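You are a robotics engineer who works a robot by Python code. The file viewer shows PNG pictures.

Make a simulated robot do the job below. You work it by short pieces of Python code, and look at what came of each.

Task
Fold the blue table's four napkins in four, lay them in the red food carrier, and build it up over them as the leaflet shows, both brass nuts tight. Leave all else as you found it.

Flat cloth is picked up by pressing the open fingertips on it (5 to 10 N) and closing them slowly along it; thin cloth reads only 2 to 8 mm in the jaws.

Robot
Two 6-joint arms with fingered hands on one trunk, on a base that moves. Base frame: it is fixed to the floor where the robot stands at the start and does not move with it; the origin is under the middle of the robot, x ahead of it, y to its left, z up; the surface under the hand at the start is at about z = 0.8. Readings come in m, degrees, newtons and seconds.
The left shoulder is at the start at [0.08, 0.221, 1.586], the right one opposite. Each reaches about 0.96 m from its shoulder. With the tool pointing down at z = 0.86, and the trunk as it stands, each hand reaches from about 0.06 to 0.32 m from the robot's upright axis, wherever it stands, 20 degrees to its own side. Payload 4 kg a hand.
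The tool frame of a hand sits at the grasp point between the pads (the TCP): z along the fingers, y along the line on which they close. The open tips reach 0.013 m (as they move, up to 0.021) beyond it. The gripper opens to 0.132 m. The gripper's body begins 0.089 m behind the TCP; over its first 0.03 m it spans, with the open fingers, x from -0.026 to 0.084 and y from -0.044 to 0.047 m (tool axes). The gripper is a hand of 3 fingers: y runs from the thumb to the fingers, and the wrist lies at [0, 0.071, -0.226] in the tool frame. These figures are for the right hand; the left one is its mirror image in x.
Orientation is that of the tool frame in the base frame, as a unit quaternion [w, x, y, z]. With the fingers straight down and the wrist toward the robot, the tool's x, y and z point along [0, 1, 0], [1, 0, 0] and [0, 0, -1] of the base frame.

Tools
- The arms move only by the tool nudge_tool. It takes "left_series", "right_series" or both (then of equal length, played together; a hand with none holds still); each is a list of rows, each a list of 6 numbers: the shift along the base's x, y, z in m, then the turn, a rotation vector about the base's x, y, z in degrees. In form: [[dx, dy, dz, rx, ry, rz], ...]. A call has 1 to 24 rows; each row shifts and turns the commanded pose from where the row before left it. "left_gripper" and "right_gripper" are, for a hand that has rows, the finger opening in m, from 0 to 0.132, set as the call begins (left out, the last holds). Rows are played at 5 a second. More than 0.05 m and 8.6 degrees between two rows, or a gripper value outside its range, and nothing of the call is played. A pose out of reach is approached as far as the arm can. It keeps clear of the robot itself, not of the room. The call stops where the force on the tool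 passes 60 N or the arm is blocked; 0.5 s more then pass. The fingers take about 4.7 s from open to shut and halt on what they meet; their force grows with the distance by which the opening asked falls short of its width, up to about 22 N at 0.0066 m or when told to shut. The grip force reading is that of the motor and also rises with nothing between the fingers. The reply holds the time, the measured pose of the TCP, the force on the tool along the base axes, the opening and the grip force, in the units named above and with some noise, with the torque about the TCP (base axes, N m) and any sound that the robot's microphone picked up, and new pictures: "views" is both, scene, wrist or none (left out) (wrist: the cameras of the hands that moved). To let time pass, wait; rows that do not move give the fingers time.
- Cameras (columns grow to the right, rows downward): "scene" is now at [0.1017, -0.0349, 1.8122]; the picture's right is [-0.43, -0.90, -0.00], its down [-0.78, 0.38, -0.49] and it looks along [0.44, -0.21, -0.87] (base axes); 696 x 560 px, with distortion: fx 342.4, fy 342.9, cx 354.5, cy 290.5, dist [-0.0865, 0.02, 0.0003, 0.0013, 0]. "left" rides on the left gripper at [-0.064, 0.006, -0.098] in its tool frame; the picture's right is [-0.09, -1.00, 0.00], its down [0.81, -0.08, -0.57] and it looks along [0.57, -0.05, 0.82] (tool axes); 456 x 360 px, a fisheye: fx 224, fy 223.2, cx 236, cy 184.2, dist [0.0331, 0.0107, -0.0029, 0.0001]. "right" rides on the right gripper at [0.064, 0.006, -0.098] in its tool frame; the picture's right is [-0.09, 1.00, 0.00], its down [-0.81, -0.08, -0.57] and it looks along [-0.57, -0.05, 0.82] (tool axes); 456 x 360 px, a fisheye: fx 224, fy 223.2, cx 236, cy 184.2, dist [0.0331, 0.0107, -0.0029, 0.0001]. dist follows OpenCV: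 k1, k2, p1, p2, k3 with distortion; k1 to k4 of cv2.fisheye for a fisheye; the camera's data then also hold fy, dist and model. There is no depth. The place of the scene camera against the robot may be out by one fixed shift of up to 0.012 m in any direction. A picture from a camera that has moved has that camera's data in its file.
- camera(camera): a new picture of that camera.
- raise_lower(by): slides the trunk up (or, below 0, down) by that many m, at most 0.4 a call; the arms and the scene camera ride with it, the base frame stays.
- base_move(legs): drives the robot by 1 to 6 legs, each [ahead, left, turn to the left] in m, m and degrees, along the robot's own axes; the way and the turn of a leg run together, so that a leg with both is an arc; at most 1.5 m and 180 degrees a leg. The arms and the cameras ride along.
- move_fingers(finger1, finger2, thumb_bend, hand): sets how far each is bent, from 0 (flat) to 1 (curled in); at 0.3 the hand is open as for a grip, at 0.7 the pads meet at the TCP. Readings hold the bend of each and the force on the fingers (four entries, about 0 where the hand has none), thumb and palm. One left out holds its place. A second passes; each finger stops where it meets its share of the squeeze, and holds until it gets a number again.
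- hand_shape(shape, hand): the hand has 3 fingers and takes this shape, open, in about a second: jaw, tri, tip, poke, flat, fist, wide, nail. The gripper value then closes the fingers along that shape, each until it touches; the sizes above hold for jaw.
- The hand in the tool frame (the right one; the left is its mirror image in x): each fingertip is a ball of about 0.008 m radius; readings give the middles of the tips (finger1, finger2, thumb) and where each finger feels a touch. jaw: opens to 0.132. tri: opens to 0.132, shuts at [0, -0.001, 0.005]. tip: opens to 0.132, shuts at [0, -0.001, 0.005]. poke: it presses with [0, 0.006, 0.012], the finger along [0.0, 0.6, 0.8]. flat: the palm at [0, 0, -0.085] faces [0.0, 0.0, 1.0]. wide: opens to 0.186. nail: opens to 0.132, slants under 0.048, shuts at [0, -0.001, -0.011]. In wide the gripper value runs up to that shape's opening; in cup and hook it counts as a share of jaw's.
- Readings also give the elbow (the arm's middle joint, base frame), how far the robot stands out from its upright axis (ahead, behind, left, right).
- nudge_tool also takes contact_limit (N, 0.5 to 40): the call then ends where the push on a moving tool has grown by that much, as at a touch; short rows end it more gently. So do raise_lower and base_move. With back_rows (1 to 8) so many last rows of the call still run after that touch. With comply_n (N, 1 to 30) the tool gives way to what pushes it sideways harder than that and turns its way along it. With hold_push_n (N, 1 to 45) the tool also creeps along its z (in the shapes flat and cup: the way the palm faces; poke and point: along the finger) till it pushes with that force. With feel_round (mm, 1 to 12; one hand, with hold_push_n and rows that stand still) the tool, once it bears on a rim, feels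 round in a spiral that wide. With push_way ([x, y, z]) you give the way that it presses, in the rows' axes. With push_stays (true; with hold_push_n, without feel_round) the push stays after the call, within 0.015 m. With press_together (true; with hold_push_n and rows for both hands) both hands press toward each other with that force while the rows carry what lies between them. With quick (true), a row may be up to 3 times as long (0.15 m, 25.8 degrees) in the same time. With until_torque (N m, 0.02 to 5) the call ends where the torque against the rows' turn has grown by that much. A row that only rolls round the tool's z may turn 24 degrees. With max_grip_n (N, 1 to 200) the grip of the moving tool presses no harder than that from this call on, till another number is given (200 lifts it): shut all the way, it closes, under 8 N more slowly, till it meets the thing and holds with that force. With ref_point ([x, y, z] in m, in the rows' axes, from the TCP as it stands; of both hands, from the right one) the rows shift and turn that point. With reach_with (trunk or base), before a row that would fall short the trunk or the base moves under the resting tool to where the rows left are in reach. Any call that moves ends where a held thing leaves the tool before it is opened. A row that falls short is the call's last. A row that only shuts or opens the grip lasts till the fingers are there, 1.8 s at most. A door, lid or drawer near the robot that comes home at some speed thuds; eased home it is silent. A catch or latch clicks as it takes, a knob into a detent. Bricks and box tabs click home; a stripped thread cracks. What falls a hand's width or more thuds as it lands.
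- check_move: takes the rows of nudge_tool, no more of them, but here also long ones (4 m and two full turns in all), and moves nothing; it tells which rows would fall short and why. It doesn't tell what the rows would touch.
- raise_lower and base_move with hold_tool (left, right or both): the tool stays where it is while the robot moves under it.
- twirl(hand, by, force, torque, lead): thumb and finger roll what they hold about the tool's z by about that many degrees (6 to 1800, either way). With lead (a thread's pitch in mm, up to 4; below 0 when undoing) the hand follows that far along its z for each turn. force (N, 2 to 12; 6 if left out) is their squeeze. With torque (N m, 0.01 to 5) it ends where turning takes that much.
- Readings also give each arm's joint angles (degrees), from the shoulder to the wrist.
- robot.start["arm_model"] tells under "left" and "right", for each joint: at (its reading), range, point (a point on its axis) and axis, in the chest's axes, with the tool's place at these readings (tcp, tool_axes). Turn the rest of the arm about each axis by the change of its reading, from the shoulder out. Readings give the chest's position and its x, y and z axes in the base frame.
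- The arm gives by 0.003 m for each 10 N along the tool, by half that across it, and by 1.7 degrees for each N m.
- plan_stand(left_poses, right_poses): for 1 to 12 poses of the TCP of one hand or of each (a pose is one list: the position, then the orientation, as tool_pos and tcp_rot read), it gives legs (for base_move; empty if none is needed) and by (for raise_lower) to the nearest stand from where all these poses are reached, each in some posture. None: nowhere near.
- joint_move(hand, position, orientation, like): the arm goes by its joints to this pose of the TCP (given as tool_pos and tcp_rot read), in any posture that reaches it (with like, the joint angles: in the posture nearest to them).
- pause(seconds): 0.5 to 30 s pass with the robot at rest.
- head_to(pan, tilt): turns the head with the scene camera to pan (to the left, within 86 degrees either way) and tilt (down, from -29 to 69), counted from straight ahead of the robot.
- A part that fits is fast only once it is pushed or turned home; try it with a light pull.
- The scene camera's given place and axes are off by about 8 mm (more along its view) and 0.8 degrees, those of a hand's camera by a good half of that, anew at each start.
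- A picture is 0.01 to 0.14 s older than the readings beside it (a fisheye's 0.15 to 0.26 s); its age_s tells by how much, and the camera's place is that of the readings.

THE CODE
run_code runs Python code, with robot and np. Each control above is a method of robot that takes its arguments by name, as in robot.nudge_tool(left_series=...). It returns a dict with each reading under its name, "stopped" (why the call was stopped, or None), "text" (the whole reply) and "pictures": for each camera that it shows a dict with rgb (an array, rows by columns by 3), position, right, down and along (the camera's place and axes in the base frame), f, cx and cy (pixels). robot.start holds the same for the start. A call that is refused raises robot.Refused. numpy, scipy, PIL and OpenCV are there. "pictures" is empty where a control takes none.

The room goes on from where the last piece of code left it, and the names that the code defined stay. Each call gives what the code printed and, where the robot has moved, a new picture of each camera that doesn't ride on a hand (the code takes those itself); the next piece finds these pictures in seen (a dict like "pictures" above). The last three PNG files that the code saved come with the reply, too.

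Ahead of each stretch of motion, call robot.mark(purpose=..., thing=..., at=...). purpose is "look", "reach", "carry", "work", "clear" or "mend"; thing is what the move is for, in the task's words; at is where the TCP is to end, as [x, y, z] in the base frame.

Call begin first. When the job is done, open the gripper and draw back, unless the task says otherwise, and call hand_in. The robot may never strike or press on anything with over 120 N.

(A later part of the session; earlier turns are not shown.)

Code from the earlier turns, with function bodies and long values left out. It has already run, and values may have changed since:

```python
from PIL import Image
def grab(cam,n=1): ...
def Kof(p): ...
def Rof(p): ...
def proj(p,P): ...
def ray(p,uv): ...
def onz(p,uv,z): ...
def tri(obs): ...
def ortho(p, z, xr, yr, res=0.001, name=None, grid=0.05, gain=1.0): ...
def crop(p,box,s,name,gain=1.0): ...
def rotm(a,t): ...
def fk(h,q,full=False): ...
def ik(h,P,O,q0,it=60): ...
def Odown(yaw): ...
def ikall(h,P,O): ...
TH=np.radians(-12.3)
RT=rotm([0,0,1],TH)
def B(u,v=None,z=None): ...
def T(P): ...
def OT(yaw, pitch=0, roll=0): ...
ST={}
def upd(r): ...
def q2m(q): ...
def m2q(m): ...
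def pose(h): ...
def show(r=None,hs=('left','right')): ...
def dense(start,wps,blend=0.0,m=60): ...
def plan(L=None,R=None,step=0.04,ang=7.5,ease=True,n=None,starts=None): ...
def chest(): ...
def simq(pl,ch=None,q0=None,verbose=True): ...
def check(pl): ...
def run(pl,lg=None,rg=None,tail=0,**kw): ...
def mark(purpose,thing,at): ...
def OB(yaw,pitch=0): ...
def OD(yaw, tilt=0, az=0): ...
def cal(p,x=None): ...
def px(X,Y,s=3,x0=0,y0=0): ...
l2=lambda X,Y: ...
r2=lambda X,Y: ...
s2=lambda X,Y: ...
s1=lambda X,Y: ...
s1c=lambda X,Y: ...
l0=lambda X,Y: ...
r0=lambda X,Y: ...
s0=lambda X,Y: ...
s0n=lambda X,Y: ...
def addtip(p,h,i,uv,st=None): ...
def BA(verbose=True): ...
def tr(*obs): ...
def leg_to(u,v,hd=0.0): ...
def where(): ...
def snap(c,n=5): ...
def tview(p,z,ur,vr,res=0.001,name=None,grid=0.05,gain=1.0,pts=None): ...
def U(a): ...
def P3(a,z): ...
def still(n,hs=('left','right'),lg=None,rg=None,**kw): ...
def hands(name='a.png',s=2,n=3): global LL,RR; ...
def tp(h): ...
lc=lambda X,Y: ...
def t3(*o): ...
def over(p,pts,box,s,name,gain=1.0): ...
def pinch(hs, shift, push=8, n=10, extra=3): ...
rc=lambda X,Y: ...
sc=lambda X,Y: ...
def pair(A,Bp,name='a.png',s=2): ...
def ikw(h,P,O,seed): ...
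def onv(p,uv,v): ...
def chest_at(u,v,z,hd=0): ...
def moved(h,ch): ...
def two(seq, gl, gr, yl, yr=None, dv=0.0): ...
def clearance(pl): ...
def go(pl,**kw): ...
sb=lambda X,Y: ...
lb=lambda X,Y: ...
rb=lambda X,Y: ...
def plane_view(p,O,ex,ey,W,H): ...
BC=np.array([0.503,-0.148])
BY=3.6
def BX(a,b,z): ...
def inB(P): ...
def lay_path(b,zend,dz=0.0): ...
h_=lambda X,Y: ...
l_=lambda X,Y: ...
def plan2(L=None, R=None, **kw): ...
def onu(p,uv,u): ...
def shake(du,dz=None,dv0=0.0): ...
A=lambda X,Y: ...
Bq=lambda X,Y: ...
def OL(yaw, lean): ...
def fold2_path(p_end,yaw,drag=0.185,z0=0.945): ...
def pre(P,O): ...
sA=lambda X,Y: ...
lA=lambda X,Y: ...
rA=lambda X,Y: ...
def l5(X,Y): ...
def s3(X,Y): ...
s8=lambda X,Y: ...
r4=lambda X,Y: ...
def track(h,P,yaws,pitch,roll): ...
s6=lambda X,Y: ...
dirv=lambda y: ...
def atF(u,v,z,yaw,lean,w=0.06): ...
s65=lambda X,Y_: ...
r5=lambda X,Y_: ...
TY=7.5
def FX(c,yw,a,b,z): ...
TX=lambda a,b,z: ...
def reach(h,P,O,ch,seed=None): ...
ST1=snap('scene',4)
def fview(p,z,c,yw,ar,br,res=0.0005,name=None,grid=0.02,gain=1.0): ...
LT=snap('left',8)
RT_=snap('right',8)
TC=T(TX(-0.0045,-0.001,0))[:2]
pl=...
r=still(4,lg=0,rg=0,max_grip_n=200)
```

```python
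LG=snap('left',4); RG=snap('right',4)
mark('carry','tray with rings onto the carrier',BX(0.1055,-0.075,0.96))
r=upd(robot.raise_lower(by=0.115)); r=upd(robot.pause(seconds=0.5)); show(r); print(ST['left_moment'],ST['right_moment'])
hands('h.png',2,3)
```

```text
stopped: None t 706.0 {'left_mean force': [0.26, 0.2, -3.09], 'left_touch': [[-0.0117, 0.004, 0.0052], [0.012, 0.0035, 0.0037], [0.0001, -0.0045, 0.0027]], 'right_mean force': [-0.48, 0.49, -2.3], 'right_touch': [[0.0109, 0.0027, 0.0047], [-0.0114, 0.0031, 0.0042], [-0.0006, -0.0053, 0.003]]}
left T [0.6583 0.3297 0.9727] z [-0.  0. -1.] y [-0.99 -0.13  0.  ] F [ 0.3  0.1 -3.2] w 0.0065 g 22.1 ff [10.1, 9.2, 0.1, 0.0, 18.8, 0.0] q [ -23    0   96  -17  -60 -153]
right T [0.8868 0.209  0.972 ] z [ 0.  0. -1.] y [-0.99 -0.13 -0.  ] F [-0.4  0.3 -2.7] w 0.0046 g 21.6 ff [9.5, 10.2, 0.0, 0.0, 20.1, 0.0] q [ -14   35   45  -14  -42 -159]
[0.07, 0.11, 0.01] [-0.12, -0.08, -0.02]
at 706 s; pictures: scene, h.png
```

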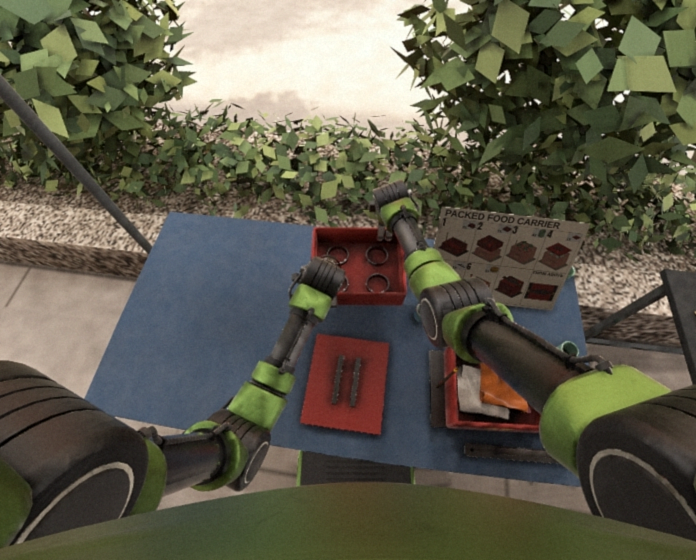

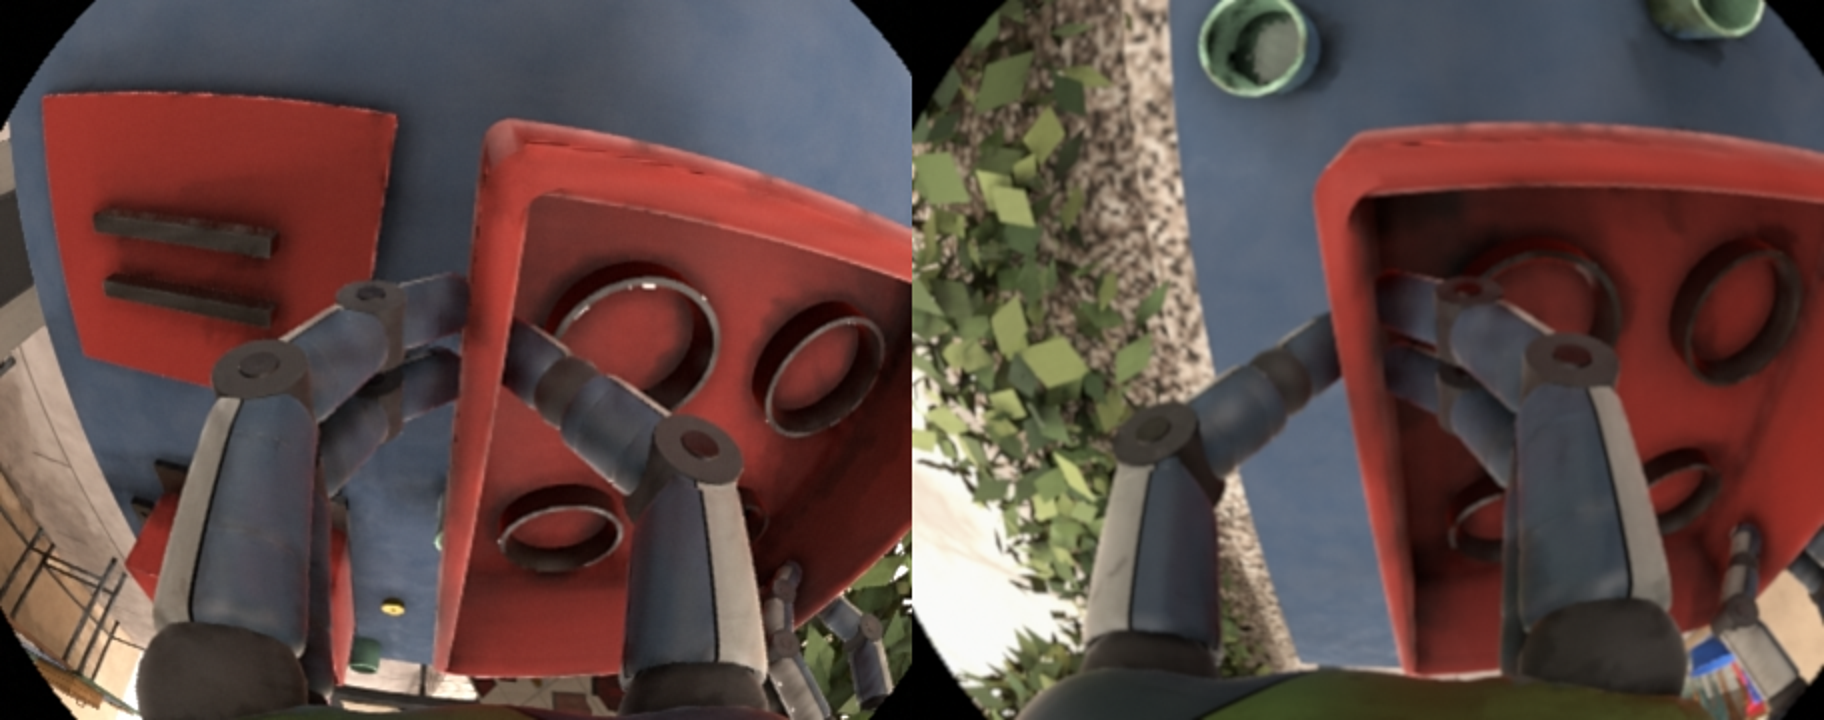

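```python
def rigid(ws,c=None):
    # ws: list of (du,dv,dz,dyaw) in the table frame, about point c (base frame); both hands
    out={}
    c=(pose('left')[0]+pose('right')[0])/2 if c is None else c
    for k,h in (('L','left'),('R','right')):
        P,O=pose(h); out[k]=[]
        for du,dv_,dz,dy in ws:
            Rz=rotm([0,0,1],np.radians(dy)); out[k].append((c+Rz@(P-c)+B(du,dv_,dz),Rz@O))
    return out
cs,sn=np.cos(np.radians(TY)),np.sin(np.radians(TY))
pl=plan(**rigid([(-0.04*cs,-0.04*sn,0.08,0),(-0.11*cs,-0.11*sn,0.133,0)]),step=0.028)
r=go(pl); show(r)
cen=T((pose('left')[0]+pose('right')[0])/2); x,y,h=ST['robot x, y, heading']; bp=T([x,y,0]); hd=h-np.degrees(TH)
rel=rotm([0,0,1],np.radians(BY-TY))[:2,:2]@(cen[:2]-bp[:2]); goal=BC-rel; print(goal,hd+BY-TY)
r=upd(robot.base_move(legs=[leg_to(goal[0],goal[1],hd+BY-TY)])); show(r); where()
print(inB(pose('left')[0]),inB(pose('right')[0]))
hands('h.png',2,3); S=snap('scene',4); crop(S,(260,230,460,420),5,'s.png',gain=1.4)
```

```text
left n 8 maxerr 0.0002 at 8 min [ -32  -11   96  -20  -84 -155] max [ -23    0  130  -17  -60 -152] end [ -32  -11  130  -20  -84 -152]
right n 8 maxerr 0.0002 at 8 min [ -18   17   44  -14  -75 -163] max [ -14   36   97  -11  -42 -159] end [ -18   17   97  -12  -75 -163]
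stopped: None t 708.1 {'left_touch': [[-0.0121, 0.0042, 0.005], [0.012, 0.0043, 0.0039], [0.0005, -0.0036, 0.0033]], 'right_touch': [[0.0104, 0.0032, 0.0049], [-0.0123, 0.0027, 0.0052], [0.0002, -0.0052, 0.0038]], "left joints allow a turn about the tool's z of": [10.0, -50.0], "right joints allow a turn about the tool's z of": [80.0, 0.0]}
left T [0.549  0.3156 1.1062] z [-0.  0. -1.] y [-0.99 -0.13  0.  ] F [-0.8  0.8 -2.6] w 0.0065 g 21.7 ff [10.2, 9.9, 0.0, 0.1, 18.8, 0.0] q [ -32  -11  130  -20  -84 -152]
right T [0.7774 0.1945 1.1055] z [ 0.  0. -1.] y [-0.99 -0.13 -0.  ] F [ 1.6  0.6 -2.9] w 0.0043 g 21.9 ff [9.6, 10.0, 0.0, 0.1, 20.7, 0.1] q [ -18   17   97  -12  -76 -163]
[ 0.00696686 -0.17666958] 3.700000000000001
stopped: None t 711.1 {'left_touch': [[-0.0117, 0.0043, 0.0053], [0.0122, 0.0035, 0.0036], [0.0002, -0.0044, 0.0028]], 'right_touch': [[0.011, 0.0024, 0.0053], [-0.012, 0.0033, 0.005], [-0.0006, -0.005, 0.0028]]}
left T [ 0.3906 -0.0718  1.1065] z [-0.  0. -1.] y [-1.   -0.07  0.  ] F [ 0.   0.4 -2.6] w 0.0065 g 22.2 ff [10.9, 9.3, 0.0, 0.1, 19.9, 0.0] q [ -32  -11  130  -20  -84 -152]
right T [ 0.6108 -0.2075  1.1056] z [ 0.  0. -1.] y [-1.   -0.06 -0.  ] F [ 0.5 -0.5 -2.4] w 0.0043 g 22.5 ff [9.8, 10.2, 0.1, 0.0, 20.3, 0.1] q [ -18   17   97  -12  -75 -163]
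base [ 0.0026 -0.171 ] hd 3.6 chest z 1.575
[-0.10742573  0.08306346  1.1065    ] [ 0.103882  -0.0661913  1.1056   ]
at 711 s; pictures: scene, h.png, s.png
```

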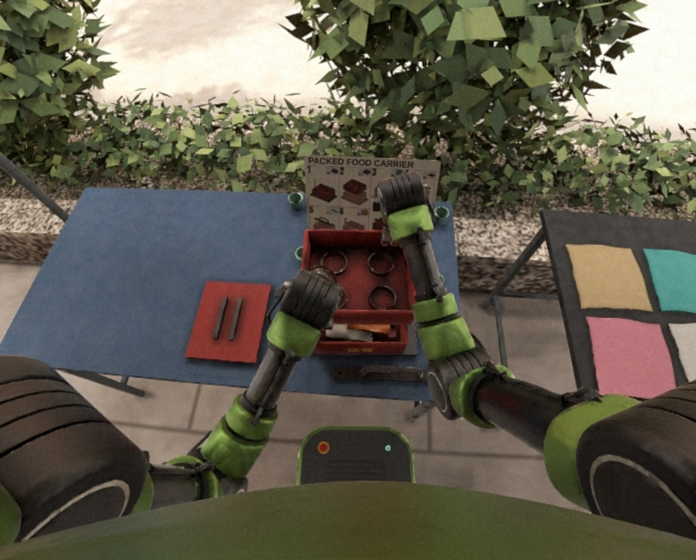

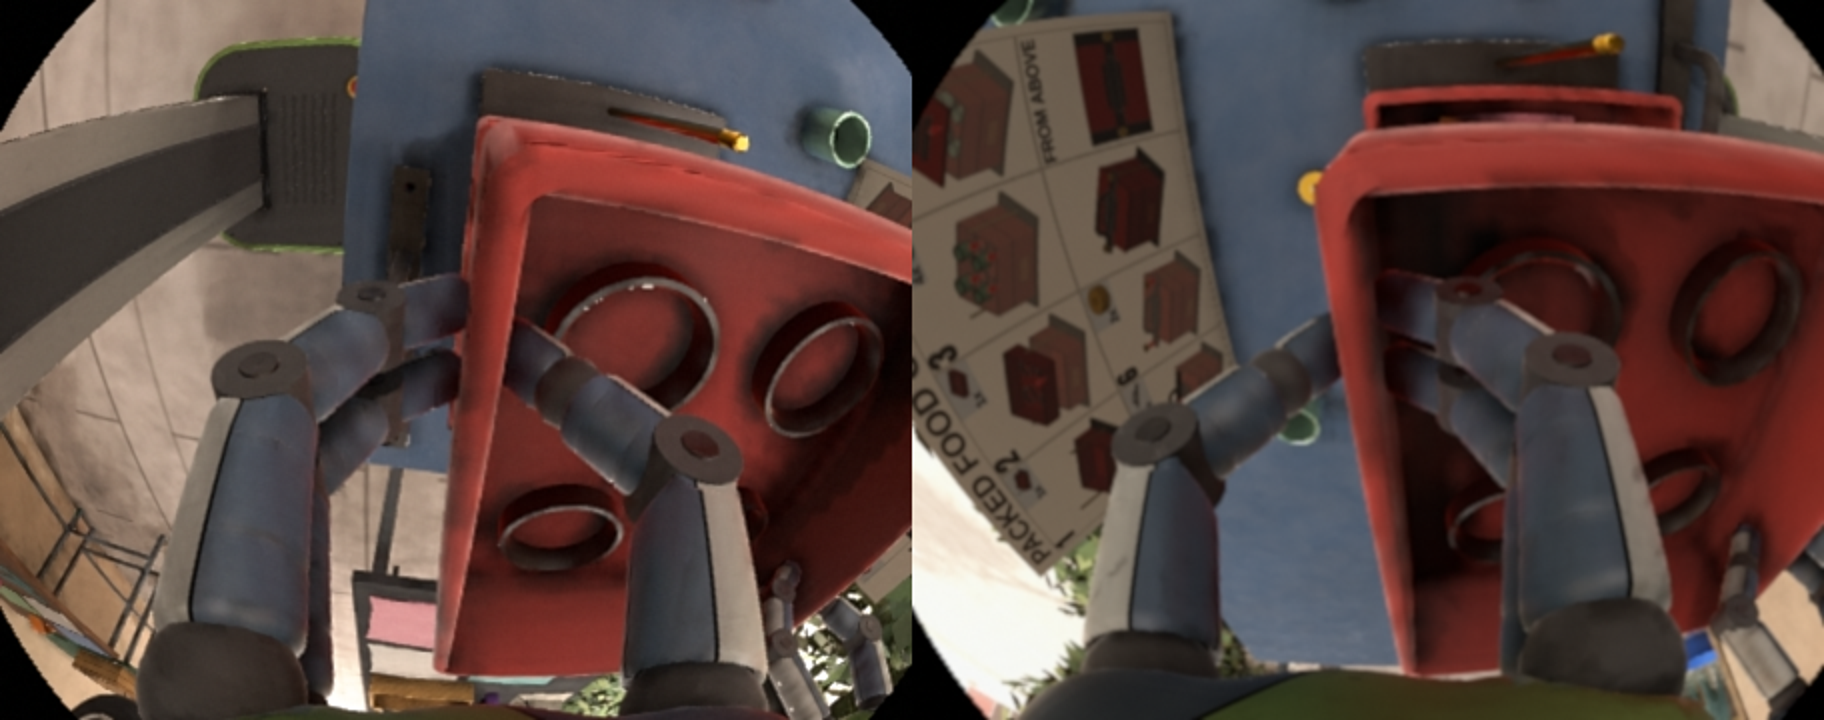

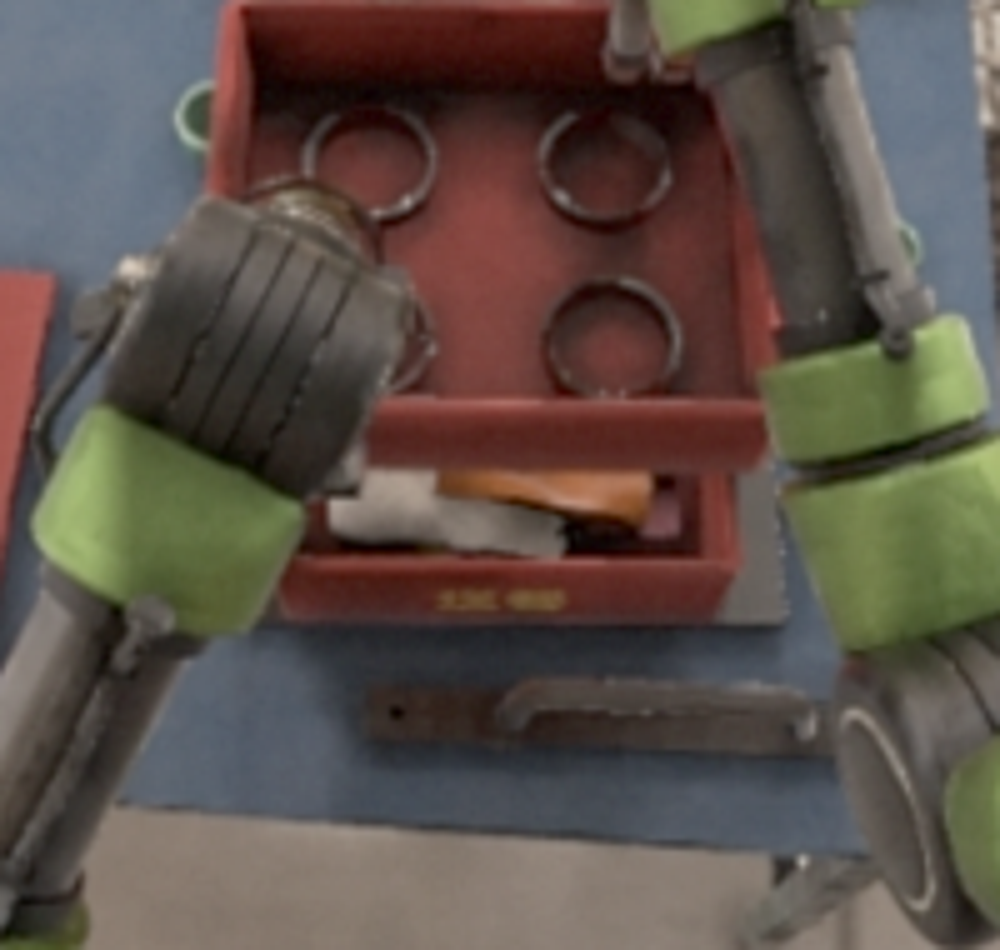

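```python
LU=snap('left',8); RU=snap('right',8)
print('rodL',inB(onz(LU,px(741,141,2),1.019)),'rodR',inB(onz(RU,px(1611-912,44,2),1.021)))
print('rod feet',inB(onz(LU,px(610,111,2),0.809)),inB(onz(RU,px(1503-912,65,2),0.809)))
fview(RU,0.914,BC,BY,(-0.14,0.14),(-0.18,-0.06),0.00025,'r.png',grid=0.01,gain=1.4)
fview(S,0.914,BC,BY,(-0.16,0.0),(-0.18,0.18),0.0003,'s.png',grid=0.02,gain=1.4)
crop(LU,(290,40,400,90),10,'l2.png',gain=1.2)
```

```text
rodL [[-0.00140288  0.14882612  1.019     ]] rodR [[ 8.45390022e-04 -1.52451539e-01  1.02100000e+00]]
rod feet [[-0.00126477  0.14739045  0.809     ]] [[-0.00664892 -0.15146487  0.809     ]]
at 711 s; pictures: r.png, s.png, l2.png
```

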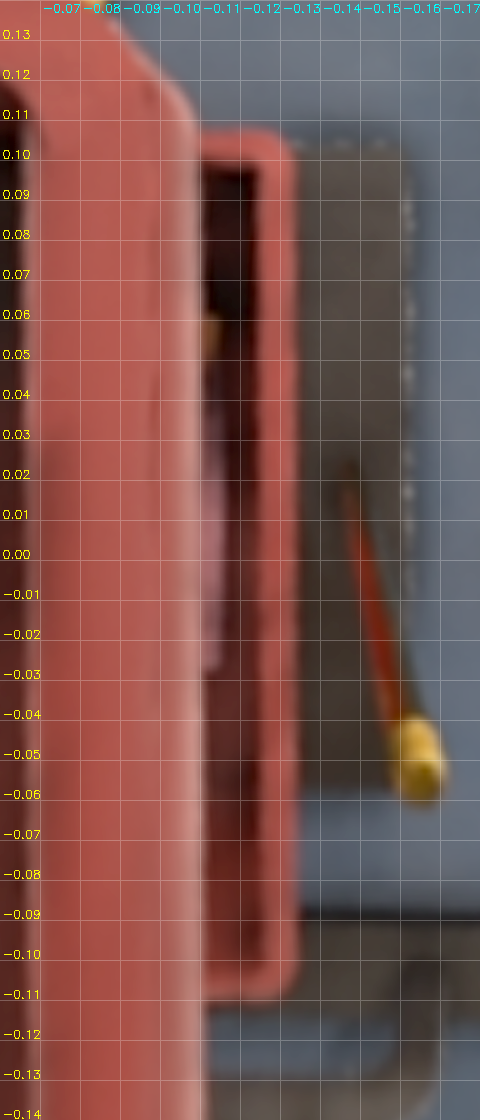

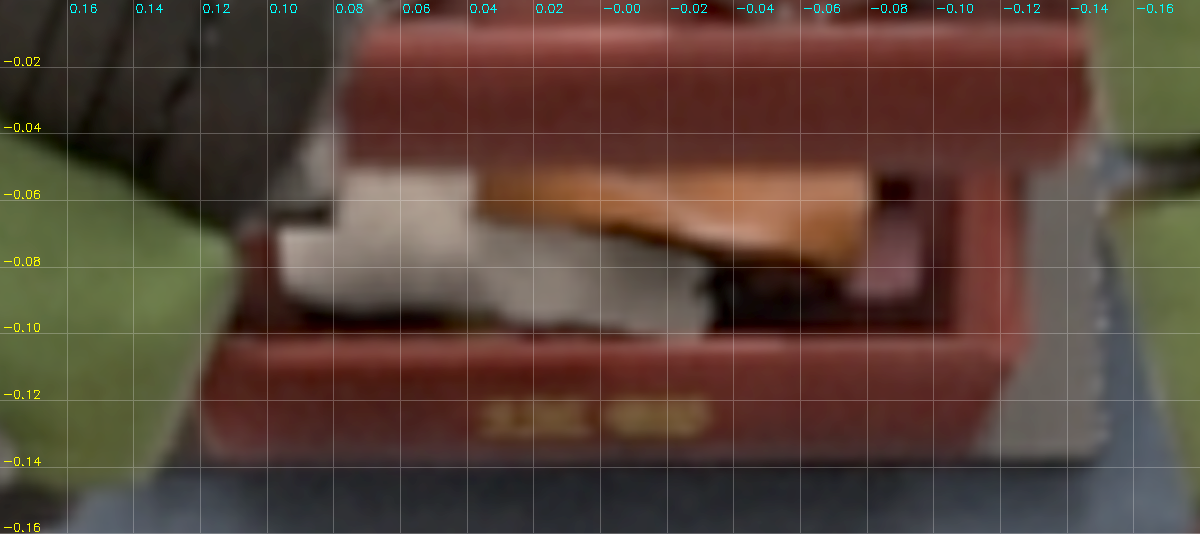

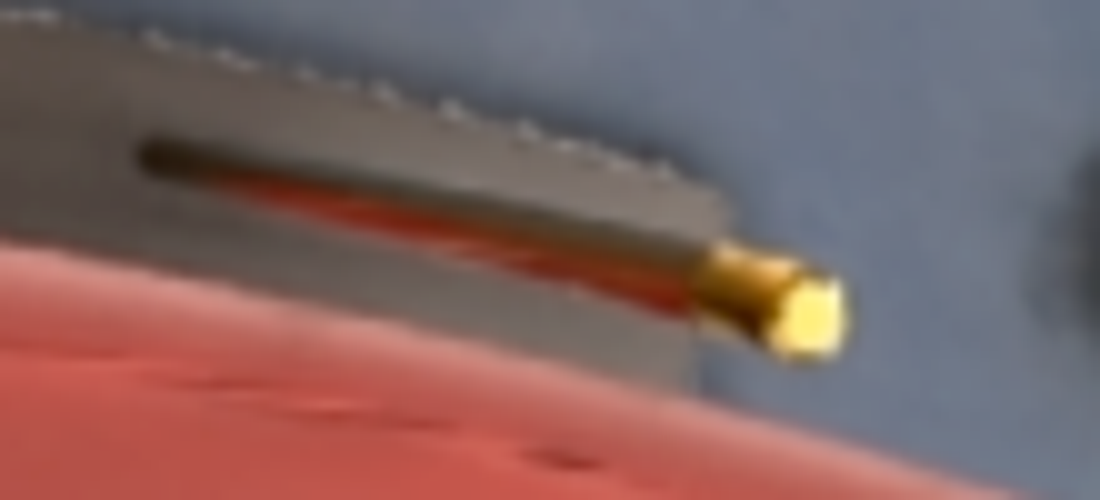

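```python
cen=(pose('left')[0]+pose('right')[0])/2; d=T(BX(-0.001,-0.002,cen[2])-cen); print(d)
pl=plan(**rigid([(d[0],d[1],-0.015,-0.15),(d[0],d[1],-0.122,-0.15)]),step=0.022)
r=go(pl,tail=2); show(r); print(inB(pose('left')[0]),inB(pose('right')[0]))
hands('h.png',2,3); S=snap('scene',4); crop(S,(290,240,440,400),6,'s.png',gain=1.4)
```

```text
[ 0.00142563 -0.01036702  0.        ]
left n 7 maxerr 0.0002 at 7 min [ -33  -14  112  -23  -84 -153] max [ -32  -11  130  -20  -65 -143] end [ -33  -14  112  -23  -65 -143]
right n 7 maxerr 0.0002 at 7 min [ -18   14   80  -13  -75 -164] max [ -16   17   96  -11  -56 -160] end [ -16   14   80  -13  -56 -160]
stopped: None t 713.7 {'left_mean force': [0.23, -0.31, -2.39], 'left_touch': [[-0.0107, 0.0036, 0.0042], [0.0112, 0.004, 0.0045], [-0.0002, -0.004, 0.0029]], 'right_mean force': [0.57, 0.24, -2.39], 'right_touch': [[0.012, 0.0032, 0.0055], [-0.0122, 0.0028, 0.0054], [0.0004, -0.0049, 0.0031]], "left joints allow a turn about the tool's z of": [20.0, -80.0], "right joints allow a turn about the tool's z of": [340.0, 0.0]}
left T [ 0.3925 -0.081   0.9836] z [-0.  0. -1.] y [-1.   -0.07  0.  ] F [ 0.   0.  -2.8] w 0.0065 g 22.3 ff [10.2, 9.5, 0.1, 0.1, 19.3, 0.0] q [ -33  -14  112  -23  -65 -143]
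right T [ 0.6121 -0.2176  0.9836] z [ 0.  0. -1.] y [-1.   -0.06 -0.  ] F [ 0.7  0.1 -2.3] w 0.0043 g 22.1 ff [10.2, 9.8, 0.0, 0.0, 20.3, 0.0] q [ -16   14   81  -12  -56 -160]
[-0.10611785  0.07385534  0.9836    ] [ 0.10452009 -0.07631122  0.9836    ]
at 714 s; pictures: scene, h.png, s.png
```

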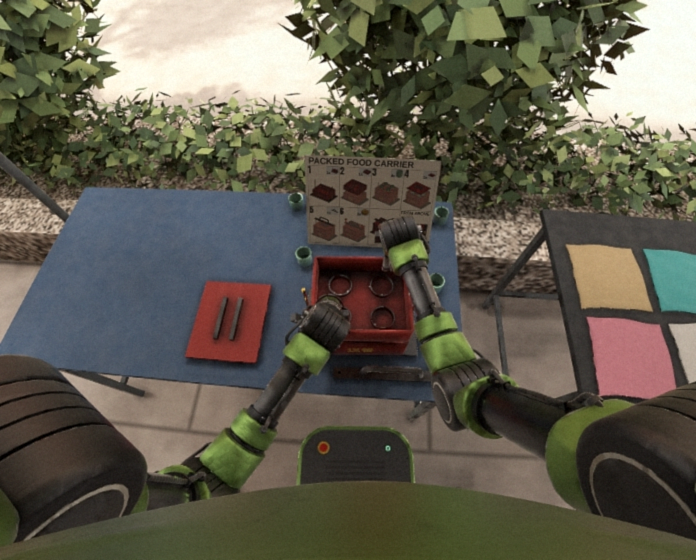

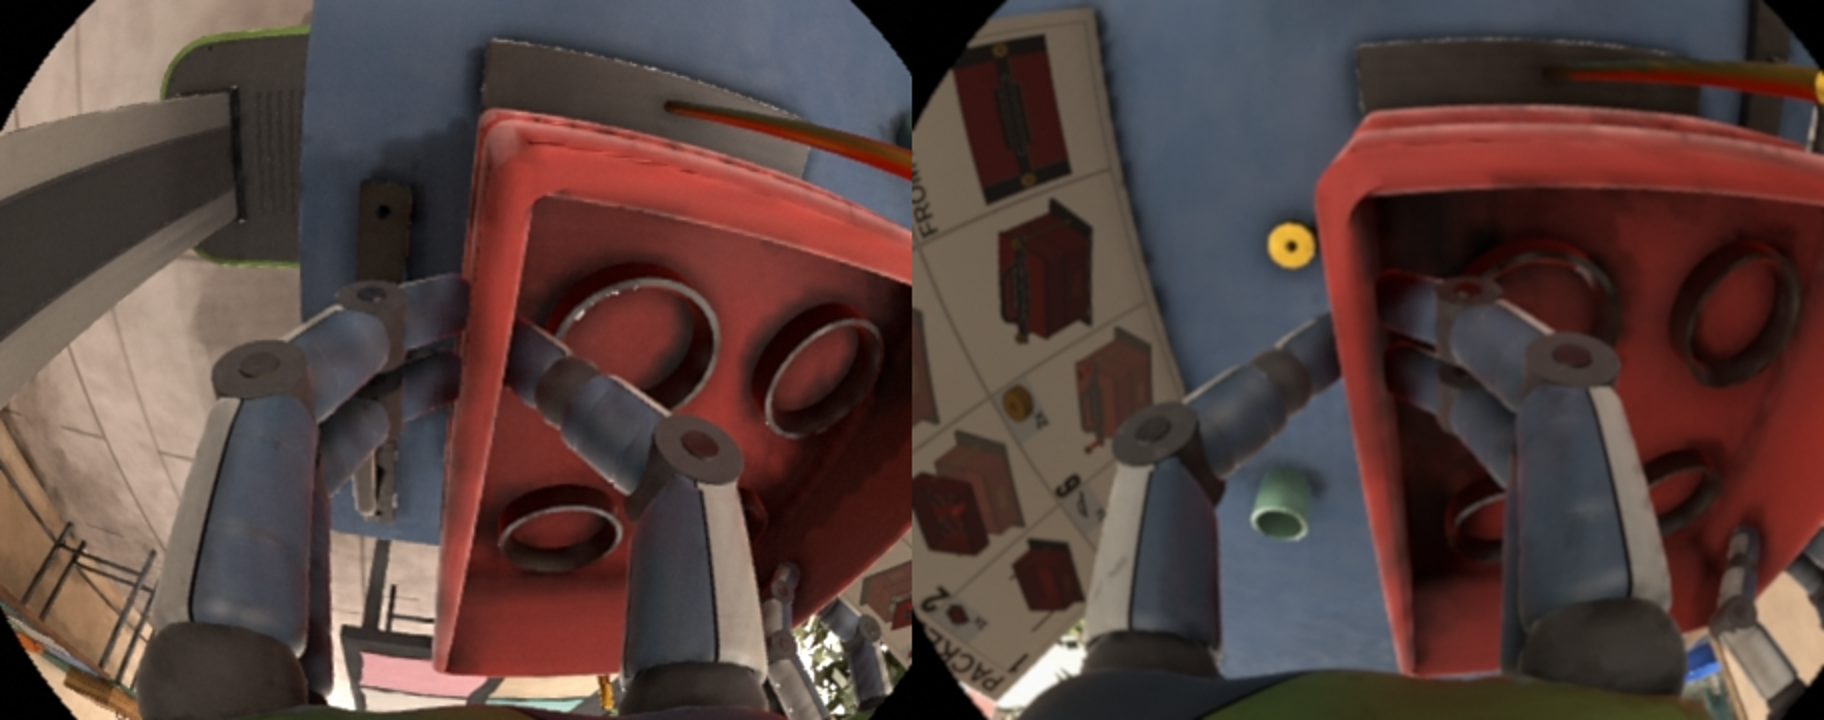

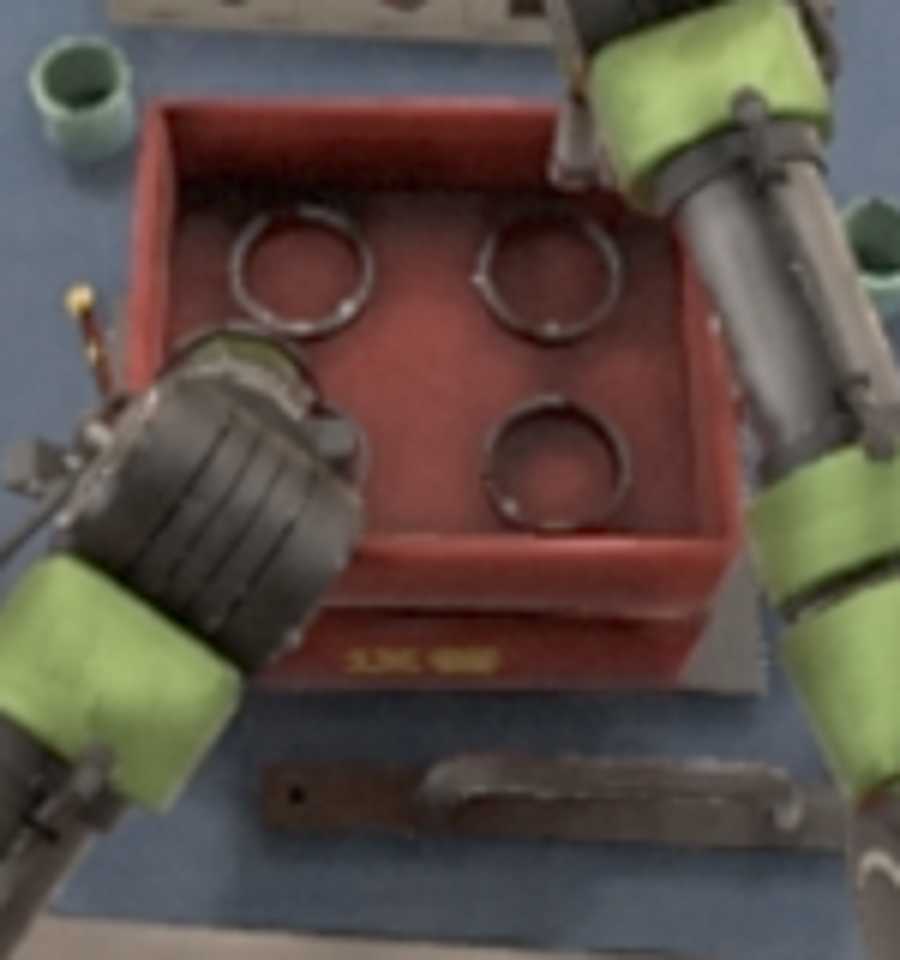

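```python
LU2=snap('left',8); RU2=snap('right',8)
def four(views,name):
    ims=[]
    for i,v in enumerate(views):
        fview(*v[:7],name='_t.png',grid=v[7],gain=1.3); ims.append(Image.open('_t.png').copy())
    W=sum(i.width for i in ims)+10*len(ims); H=max(i.height for i in ims); im=Image.new('RGB',(W,H)); x=0
    for i in ims: im.paste(i,(x,0)); x+=i.width+10
    im.save(name); import os; os.remove('_t.png')
four([(LU2,0.914,BC,BY,(-0.13,-0.04),(0.08,0.16),0.00012,0.01),(RU2,0.914,BC,BY,(0.04,0.13),(-0.16,-0.08),0.00012,0.01)],'a.png')
four([(LU2,1.0055,BC,BY,(-0.13,-0.04),(0.08,0.16),0.00012,0.01),(RU2,1.0055,BC,BY,(0.04,0.13),(-0.16,-0.08),0.00012,0.01)],'b.png')
```

```text
at 714 s; pictures: a.png, b.png
```

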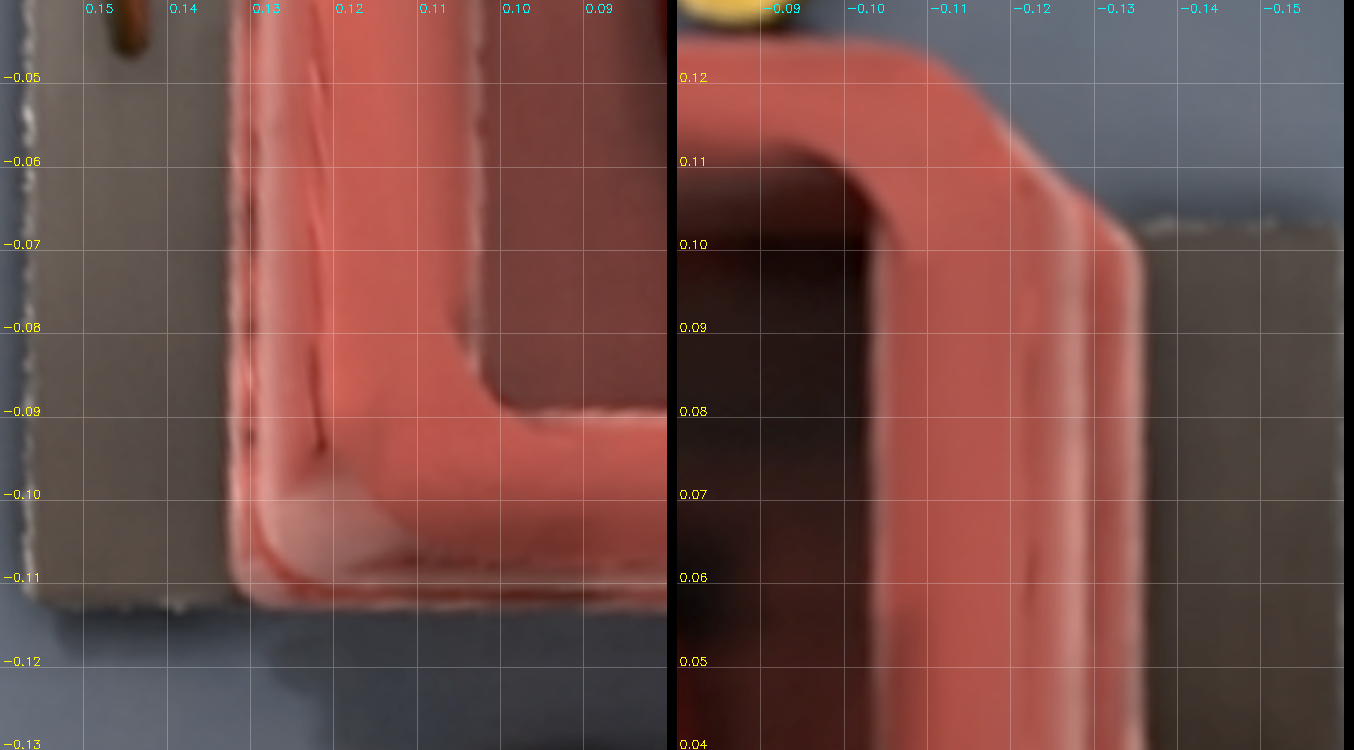

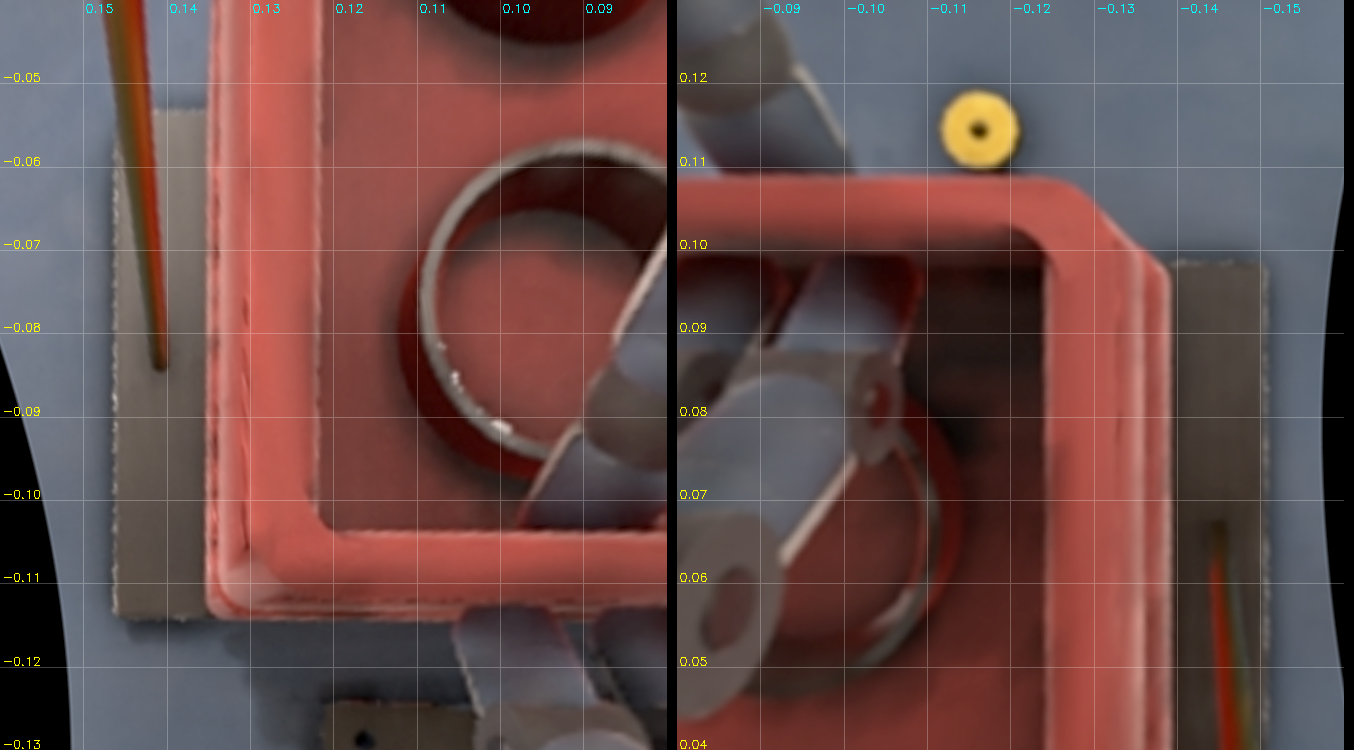

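```python
def rows_both(rowsT,**kw):
    rows=[list(B(*x[:3]))+[0,0,0] for x in rowsT]
    return upd(robot.nudge_tool(left_series=rows,right_series=rows,**kw))
r=rows_both([(-0.001,-0.001,-0.005)]+[(0,0,-0.004)]*2+[(0,0,-0.002)]*9,contact_limit=4); show(r)
r=still(3); show(r); print(inB(pose('left')[0]),inB(pose('right')[0]),ST['left_moment'],ST['right_moment'])
hands('h.png',2,3)
```

```text
stopped: stopped in row 10 (right hand): the force on the tool changed by as much as was asked; the commanded pose now lies on the row's line, as far along as the tool got t 716.3 {'left_touch': [[-0.0107, 0.0045, 0.0047], [0.0124, 0.0038, 0.0041], [-0.0002, -0.0044, 0.0029]], 'right_touch': [[0.0115, 0.0031, 0.0055], [-0.012, 0.003, 0.0047], [0.0003, -0.0049, 0.0034]], "left joints allow a turn about the tool's z of": [20.0, -80.0], "right joints allow a turn about the tool's z of": [190.0, -10.0], 'stopped in row 10 (right hand)': "the force on the tool changed by as much as was asked; the commanded pose now lies on the row's line, as far along as the tool got"}
left T [ 0.3915 -0.0814  0.9606] z [-0.  0. -1.] y [-1.   -0.07  0.  ] F [ 1.1 -0.2 -2.2] w 0.0065 g 22.1 ff [10.0, 9.6, 0.1, 0.0, 19.6, 0.1] q [ -33  -14  108  -24  -61 -141]
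right T [ 0.6113 -0.2179  0.9612] z [-0.  0. -1.] y [-1.   -0.06  0.  ] F [-0.7  0.8 -0.5] w 0.0046 g 22.2 ff [11.1, 10.0, 0.0, 0.1, 21.0, 0.0] q [ -16   14   77  -13  -53 -159]
stopped: None t 717.2 {'left_mean force': [0.99, -0.44, -2.33], 'left_touch': [[-0.0108, 0.0039, 0.0039], [0.0122, 0.0048, 0.0034], [-0.0001, -0.0039, 0.0033]], 'right_mean force': [-0.81, 1.11, -0.66], 'right_touch': [[0.0122, 0.003, 0.0053], [-0.0111, 0.0038, 0.0046], [0.0007, -0.0053, 0.0028]], "left joints allow a turn about the tool's z of": [20.0, -80.0], "right joints allow a turn about the tool's z of": [190.0, -10.0]}
left T [ 0.3916 -0.0814  0.9608] z [-0.  0. -1.] y [-1.   -0.07  0.  ] F [ 1.1 -0.4 -2.4] w 0.0065 g 21.7 ff [9.8, 9.6, 0.0, 0.1, 19.5, 0.0] q [ -33  -14  108  -24  -61 -141]
right T [ 0.611  -0.2187  0.9614] z [-0.  0. -1.] y [-1.   -0.06  0.  ] F [-1.1  0.8 -1.1] w 0.0046 g 21.2 ff [11.1, 9.8, 0.0, 0.1, 20.6, 0.1] q [ -16   14   77  -13  -53 -159]
[-0.10696212  0.07342266  0.9608    ] [ 0.10335606 -0.07729866  0.9614    ] [0.07, 0.16, 0.0] [-0.09, -0.06, -0.03]
at 717 s; pictures: scene, h.png
```

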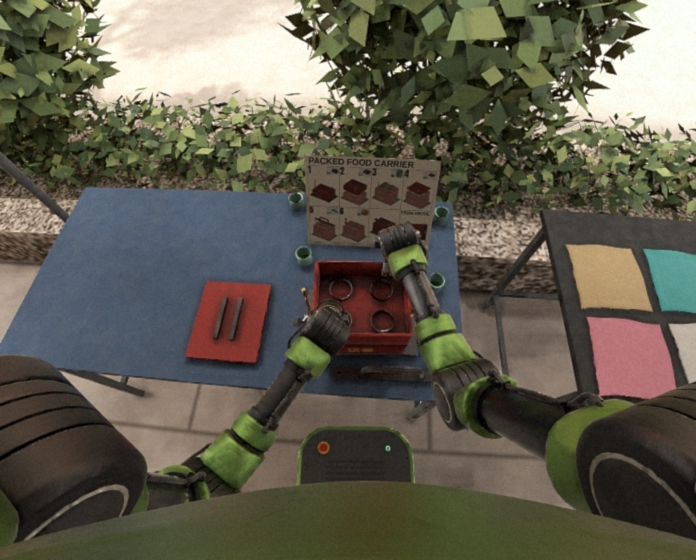

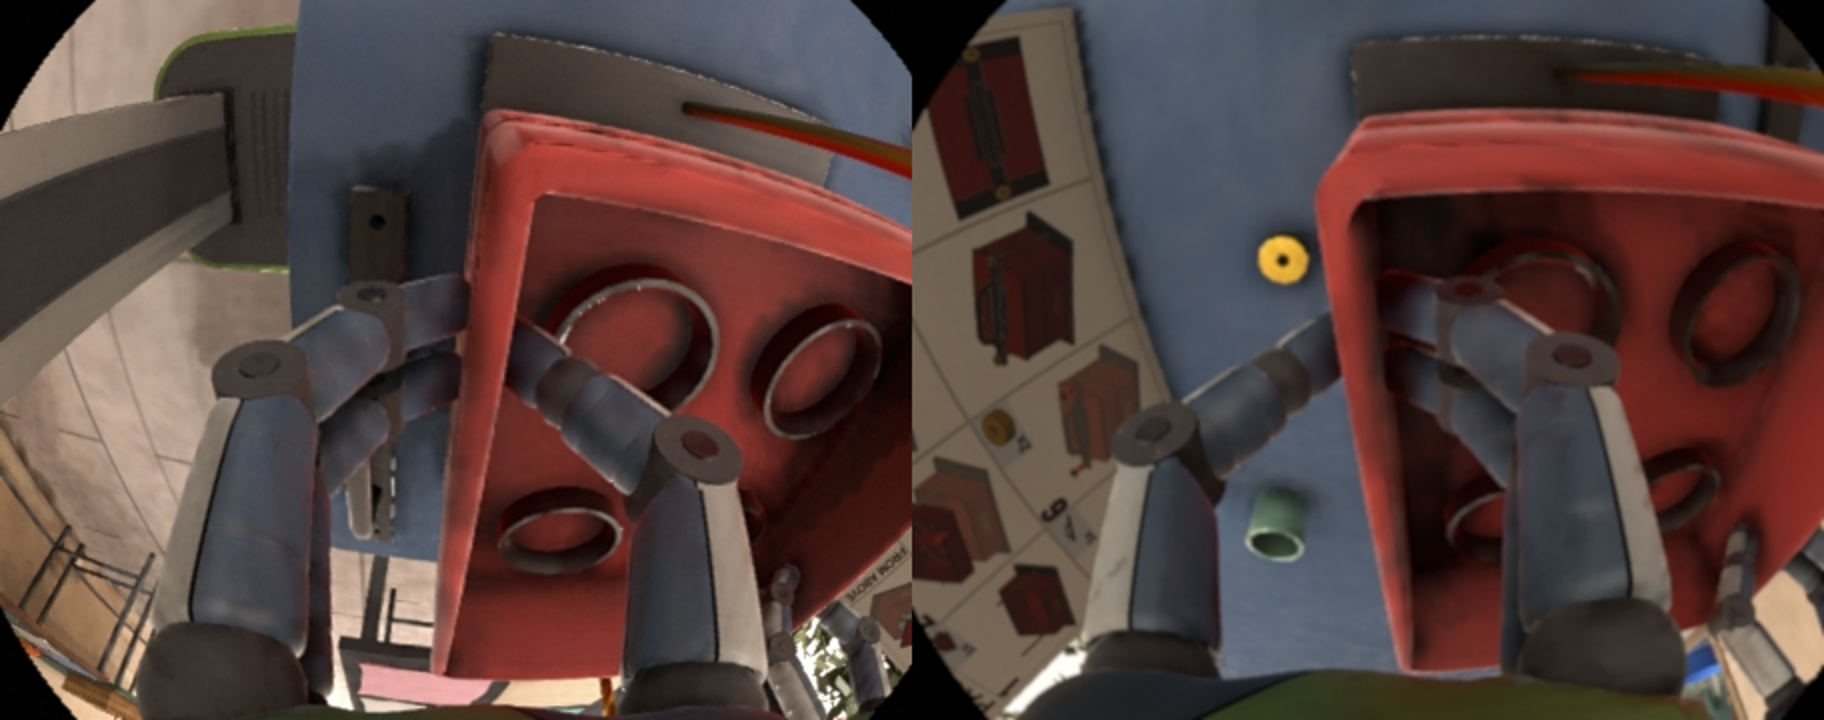

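```python
mark('work','tray with rings: press home',pose('right')[0]-[0,0,0.002])
r=rows_both([(0,0,-0.001)]*2+[(0,0,0)]*4); show(r); print(inB(pose('left')[0]),inB(pose('right')[0]),ST['left_moment'],ST['right_moment'])
hands('h.png',2,3); S=snap('scene',6); crop(S,(290,240,440,400),6,'s.png',gain=1.4)
```

```text
stopped: None t 718.4 {'left_mean force': [1.03, -0.56, -0.07], 'left_touch': [[-0.0106, 0.0037, 0.0036], [0.012, 0.0043, 0.004], [-0.0003, -0.004, 0.0028]], 'right_mean force': [-0.69, 0.84, 2.65], 'right_touch': [[0.0123, 0.0027, 0.0052], [-0.0118, 0.0032, 0.0054], [0.0007, -0.0049, 0.0034]], "left joints allow a turn about the tool's z of": [20.0, -90.0], "right joints allow a turn about the tool's z of": [150.0, -10.0]}
left T [ 0.3912 -0.0814  0.9598] z [-0.  0. -1.] y [-1.   -0.07  0.  ] F [ 1.4 -0.3  0.5] w 0.0065 g 22.3 ff [10.0, 9.7, 0.0, 0.0, 20.0, 0.0] q [ -33  -14  108  -24  -61 -141]
right T [ 0.611  -0.2181  0.961 ] z [ 0.  0. -1.] y [-1.   -0.06 -0.  ] F [-1.1  0.8  2.6] w 0.0046 g 22.1 ff [11.5, 10.2, 0.0, 0.0, 21.1, 0.1] q [ -16   14   77  -13  -52 -159]
[-0.10737264  0.07346101  0.9598    ] [ 0.10337928 -0.07678928  0.961     ] [0.03, 0.17, 0.02] [-0.07, -0.03, -0.02]
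at 718 s; pictures: scene, h.png, s.png
```

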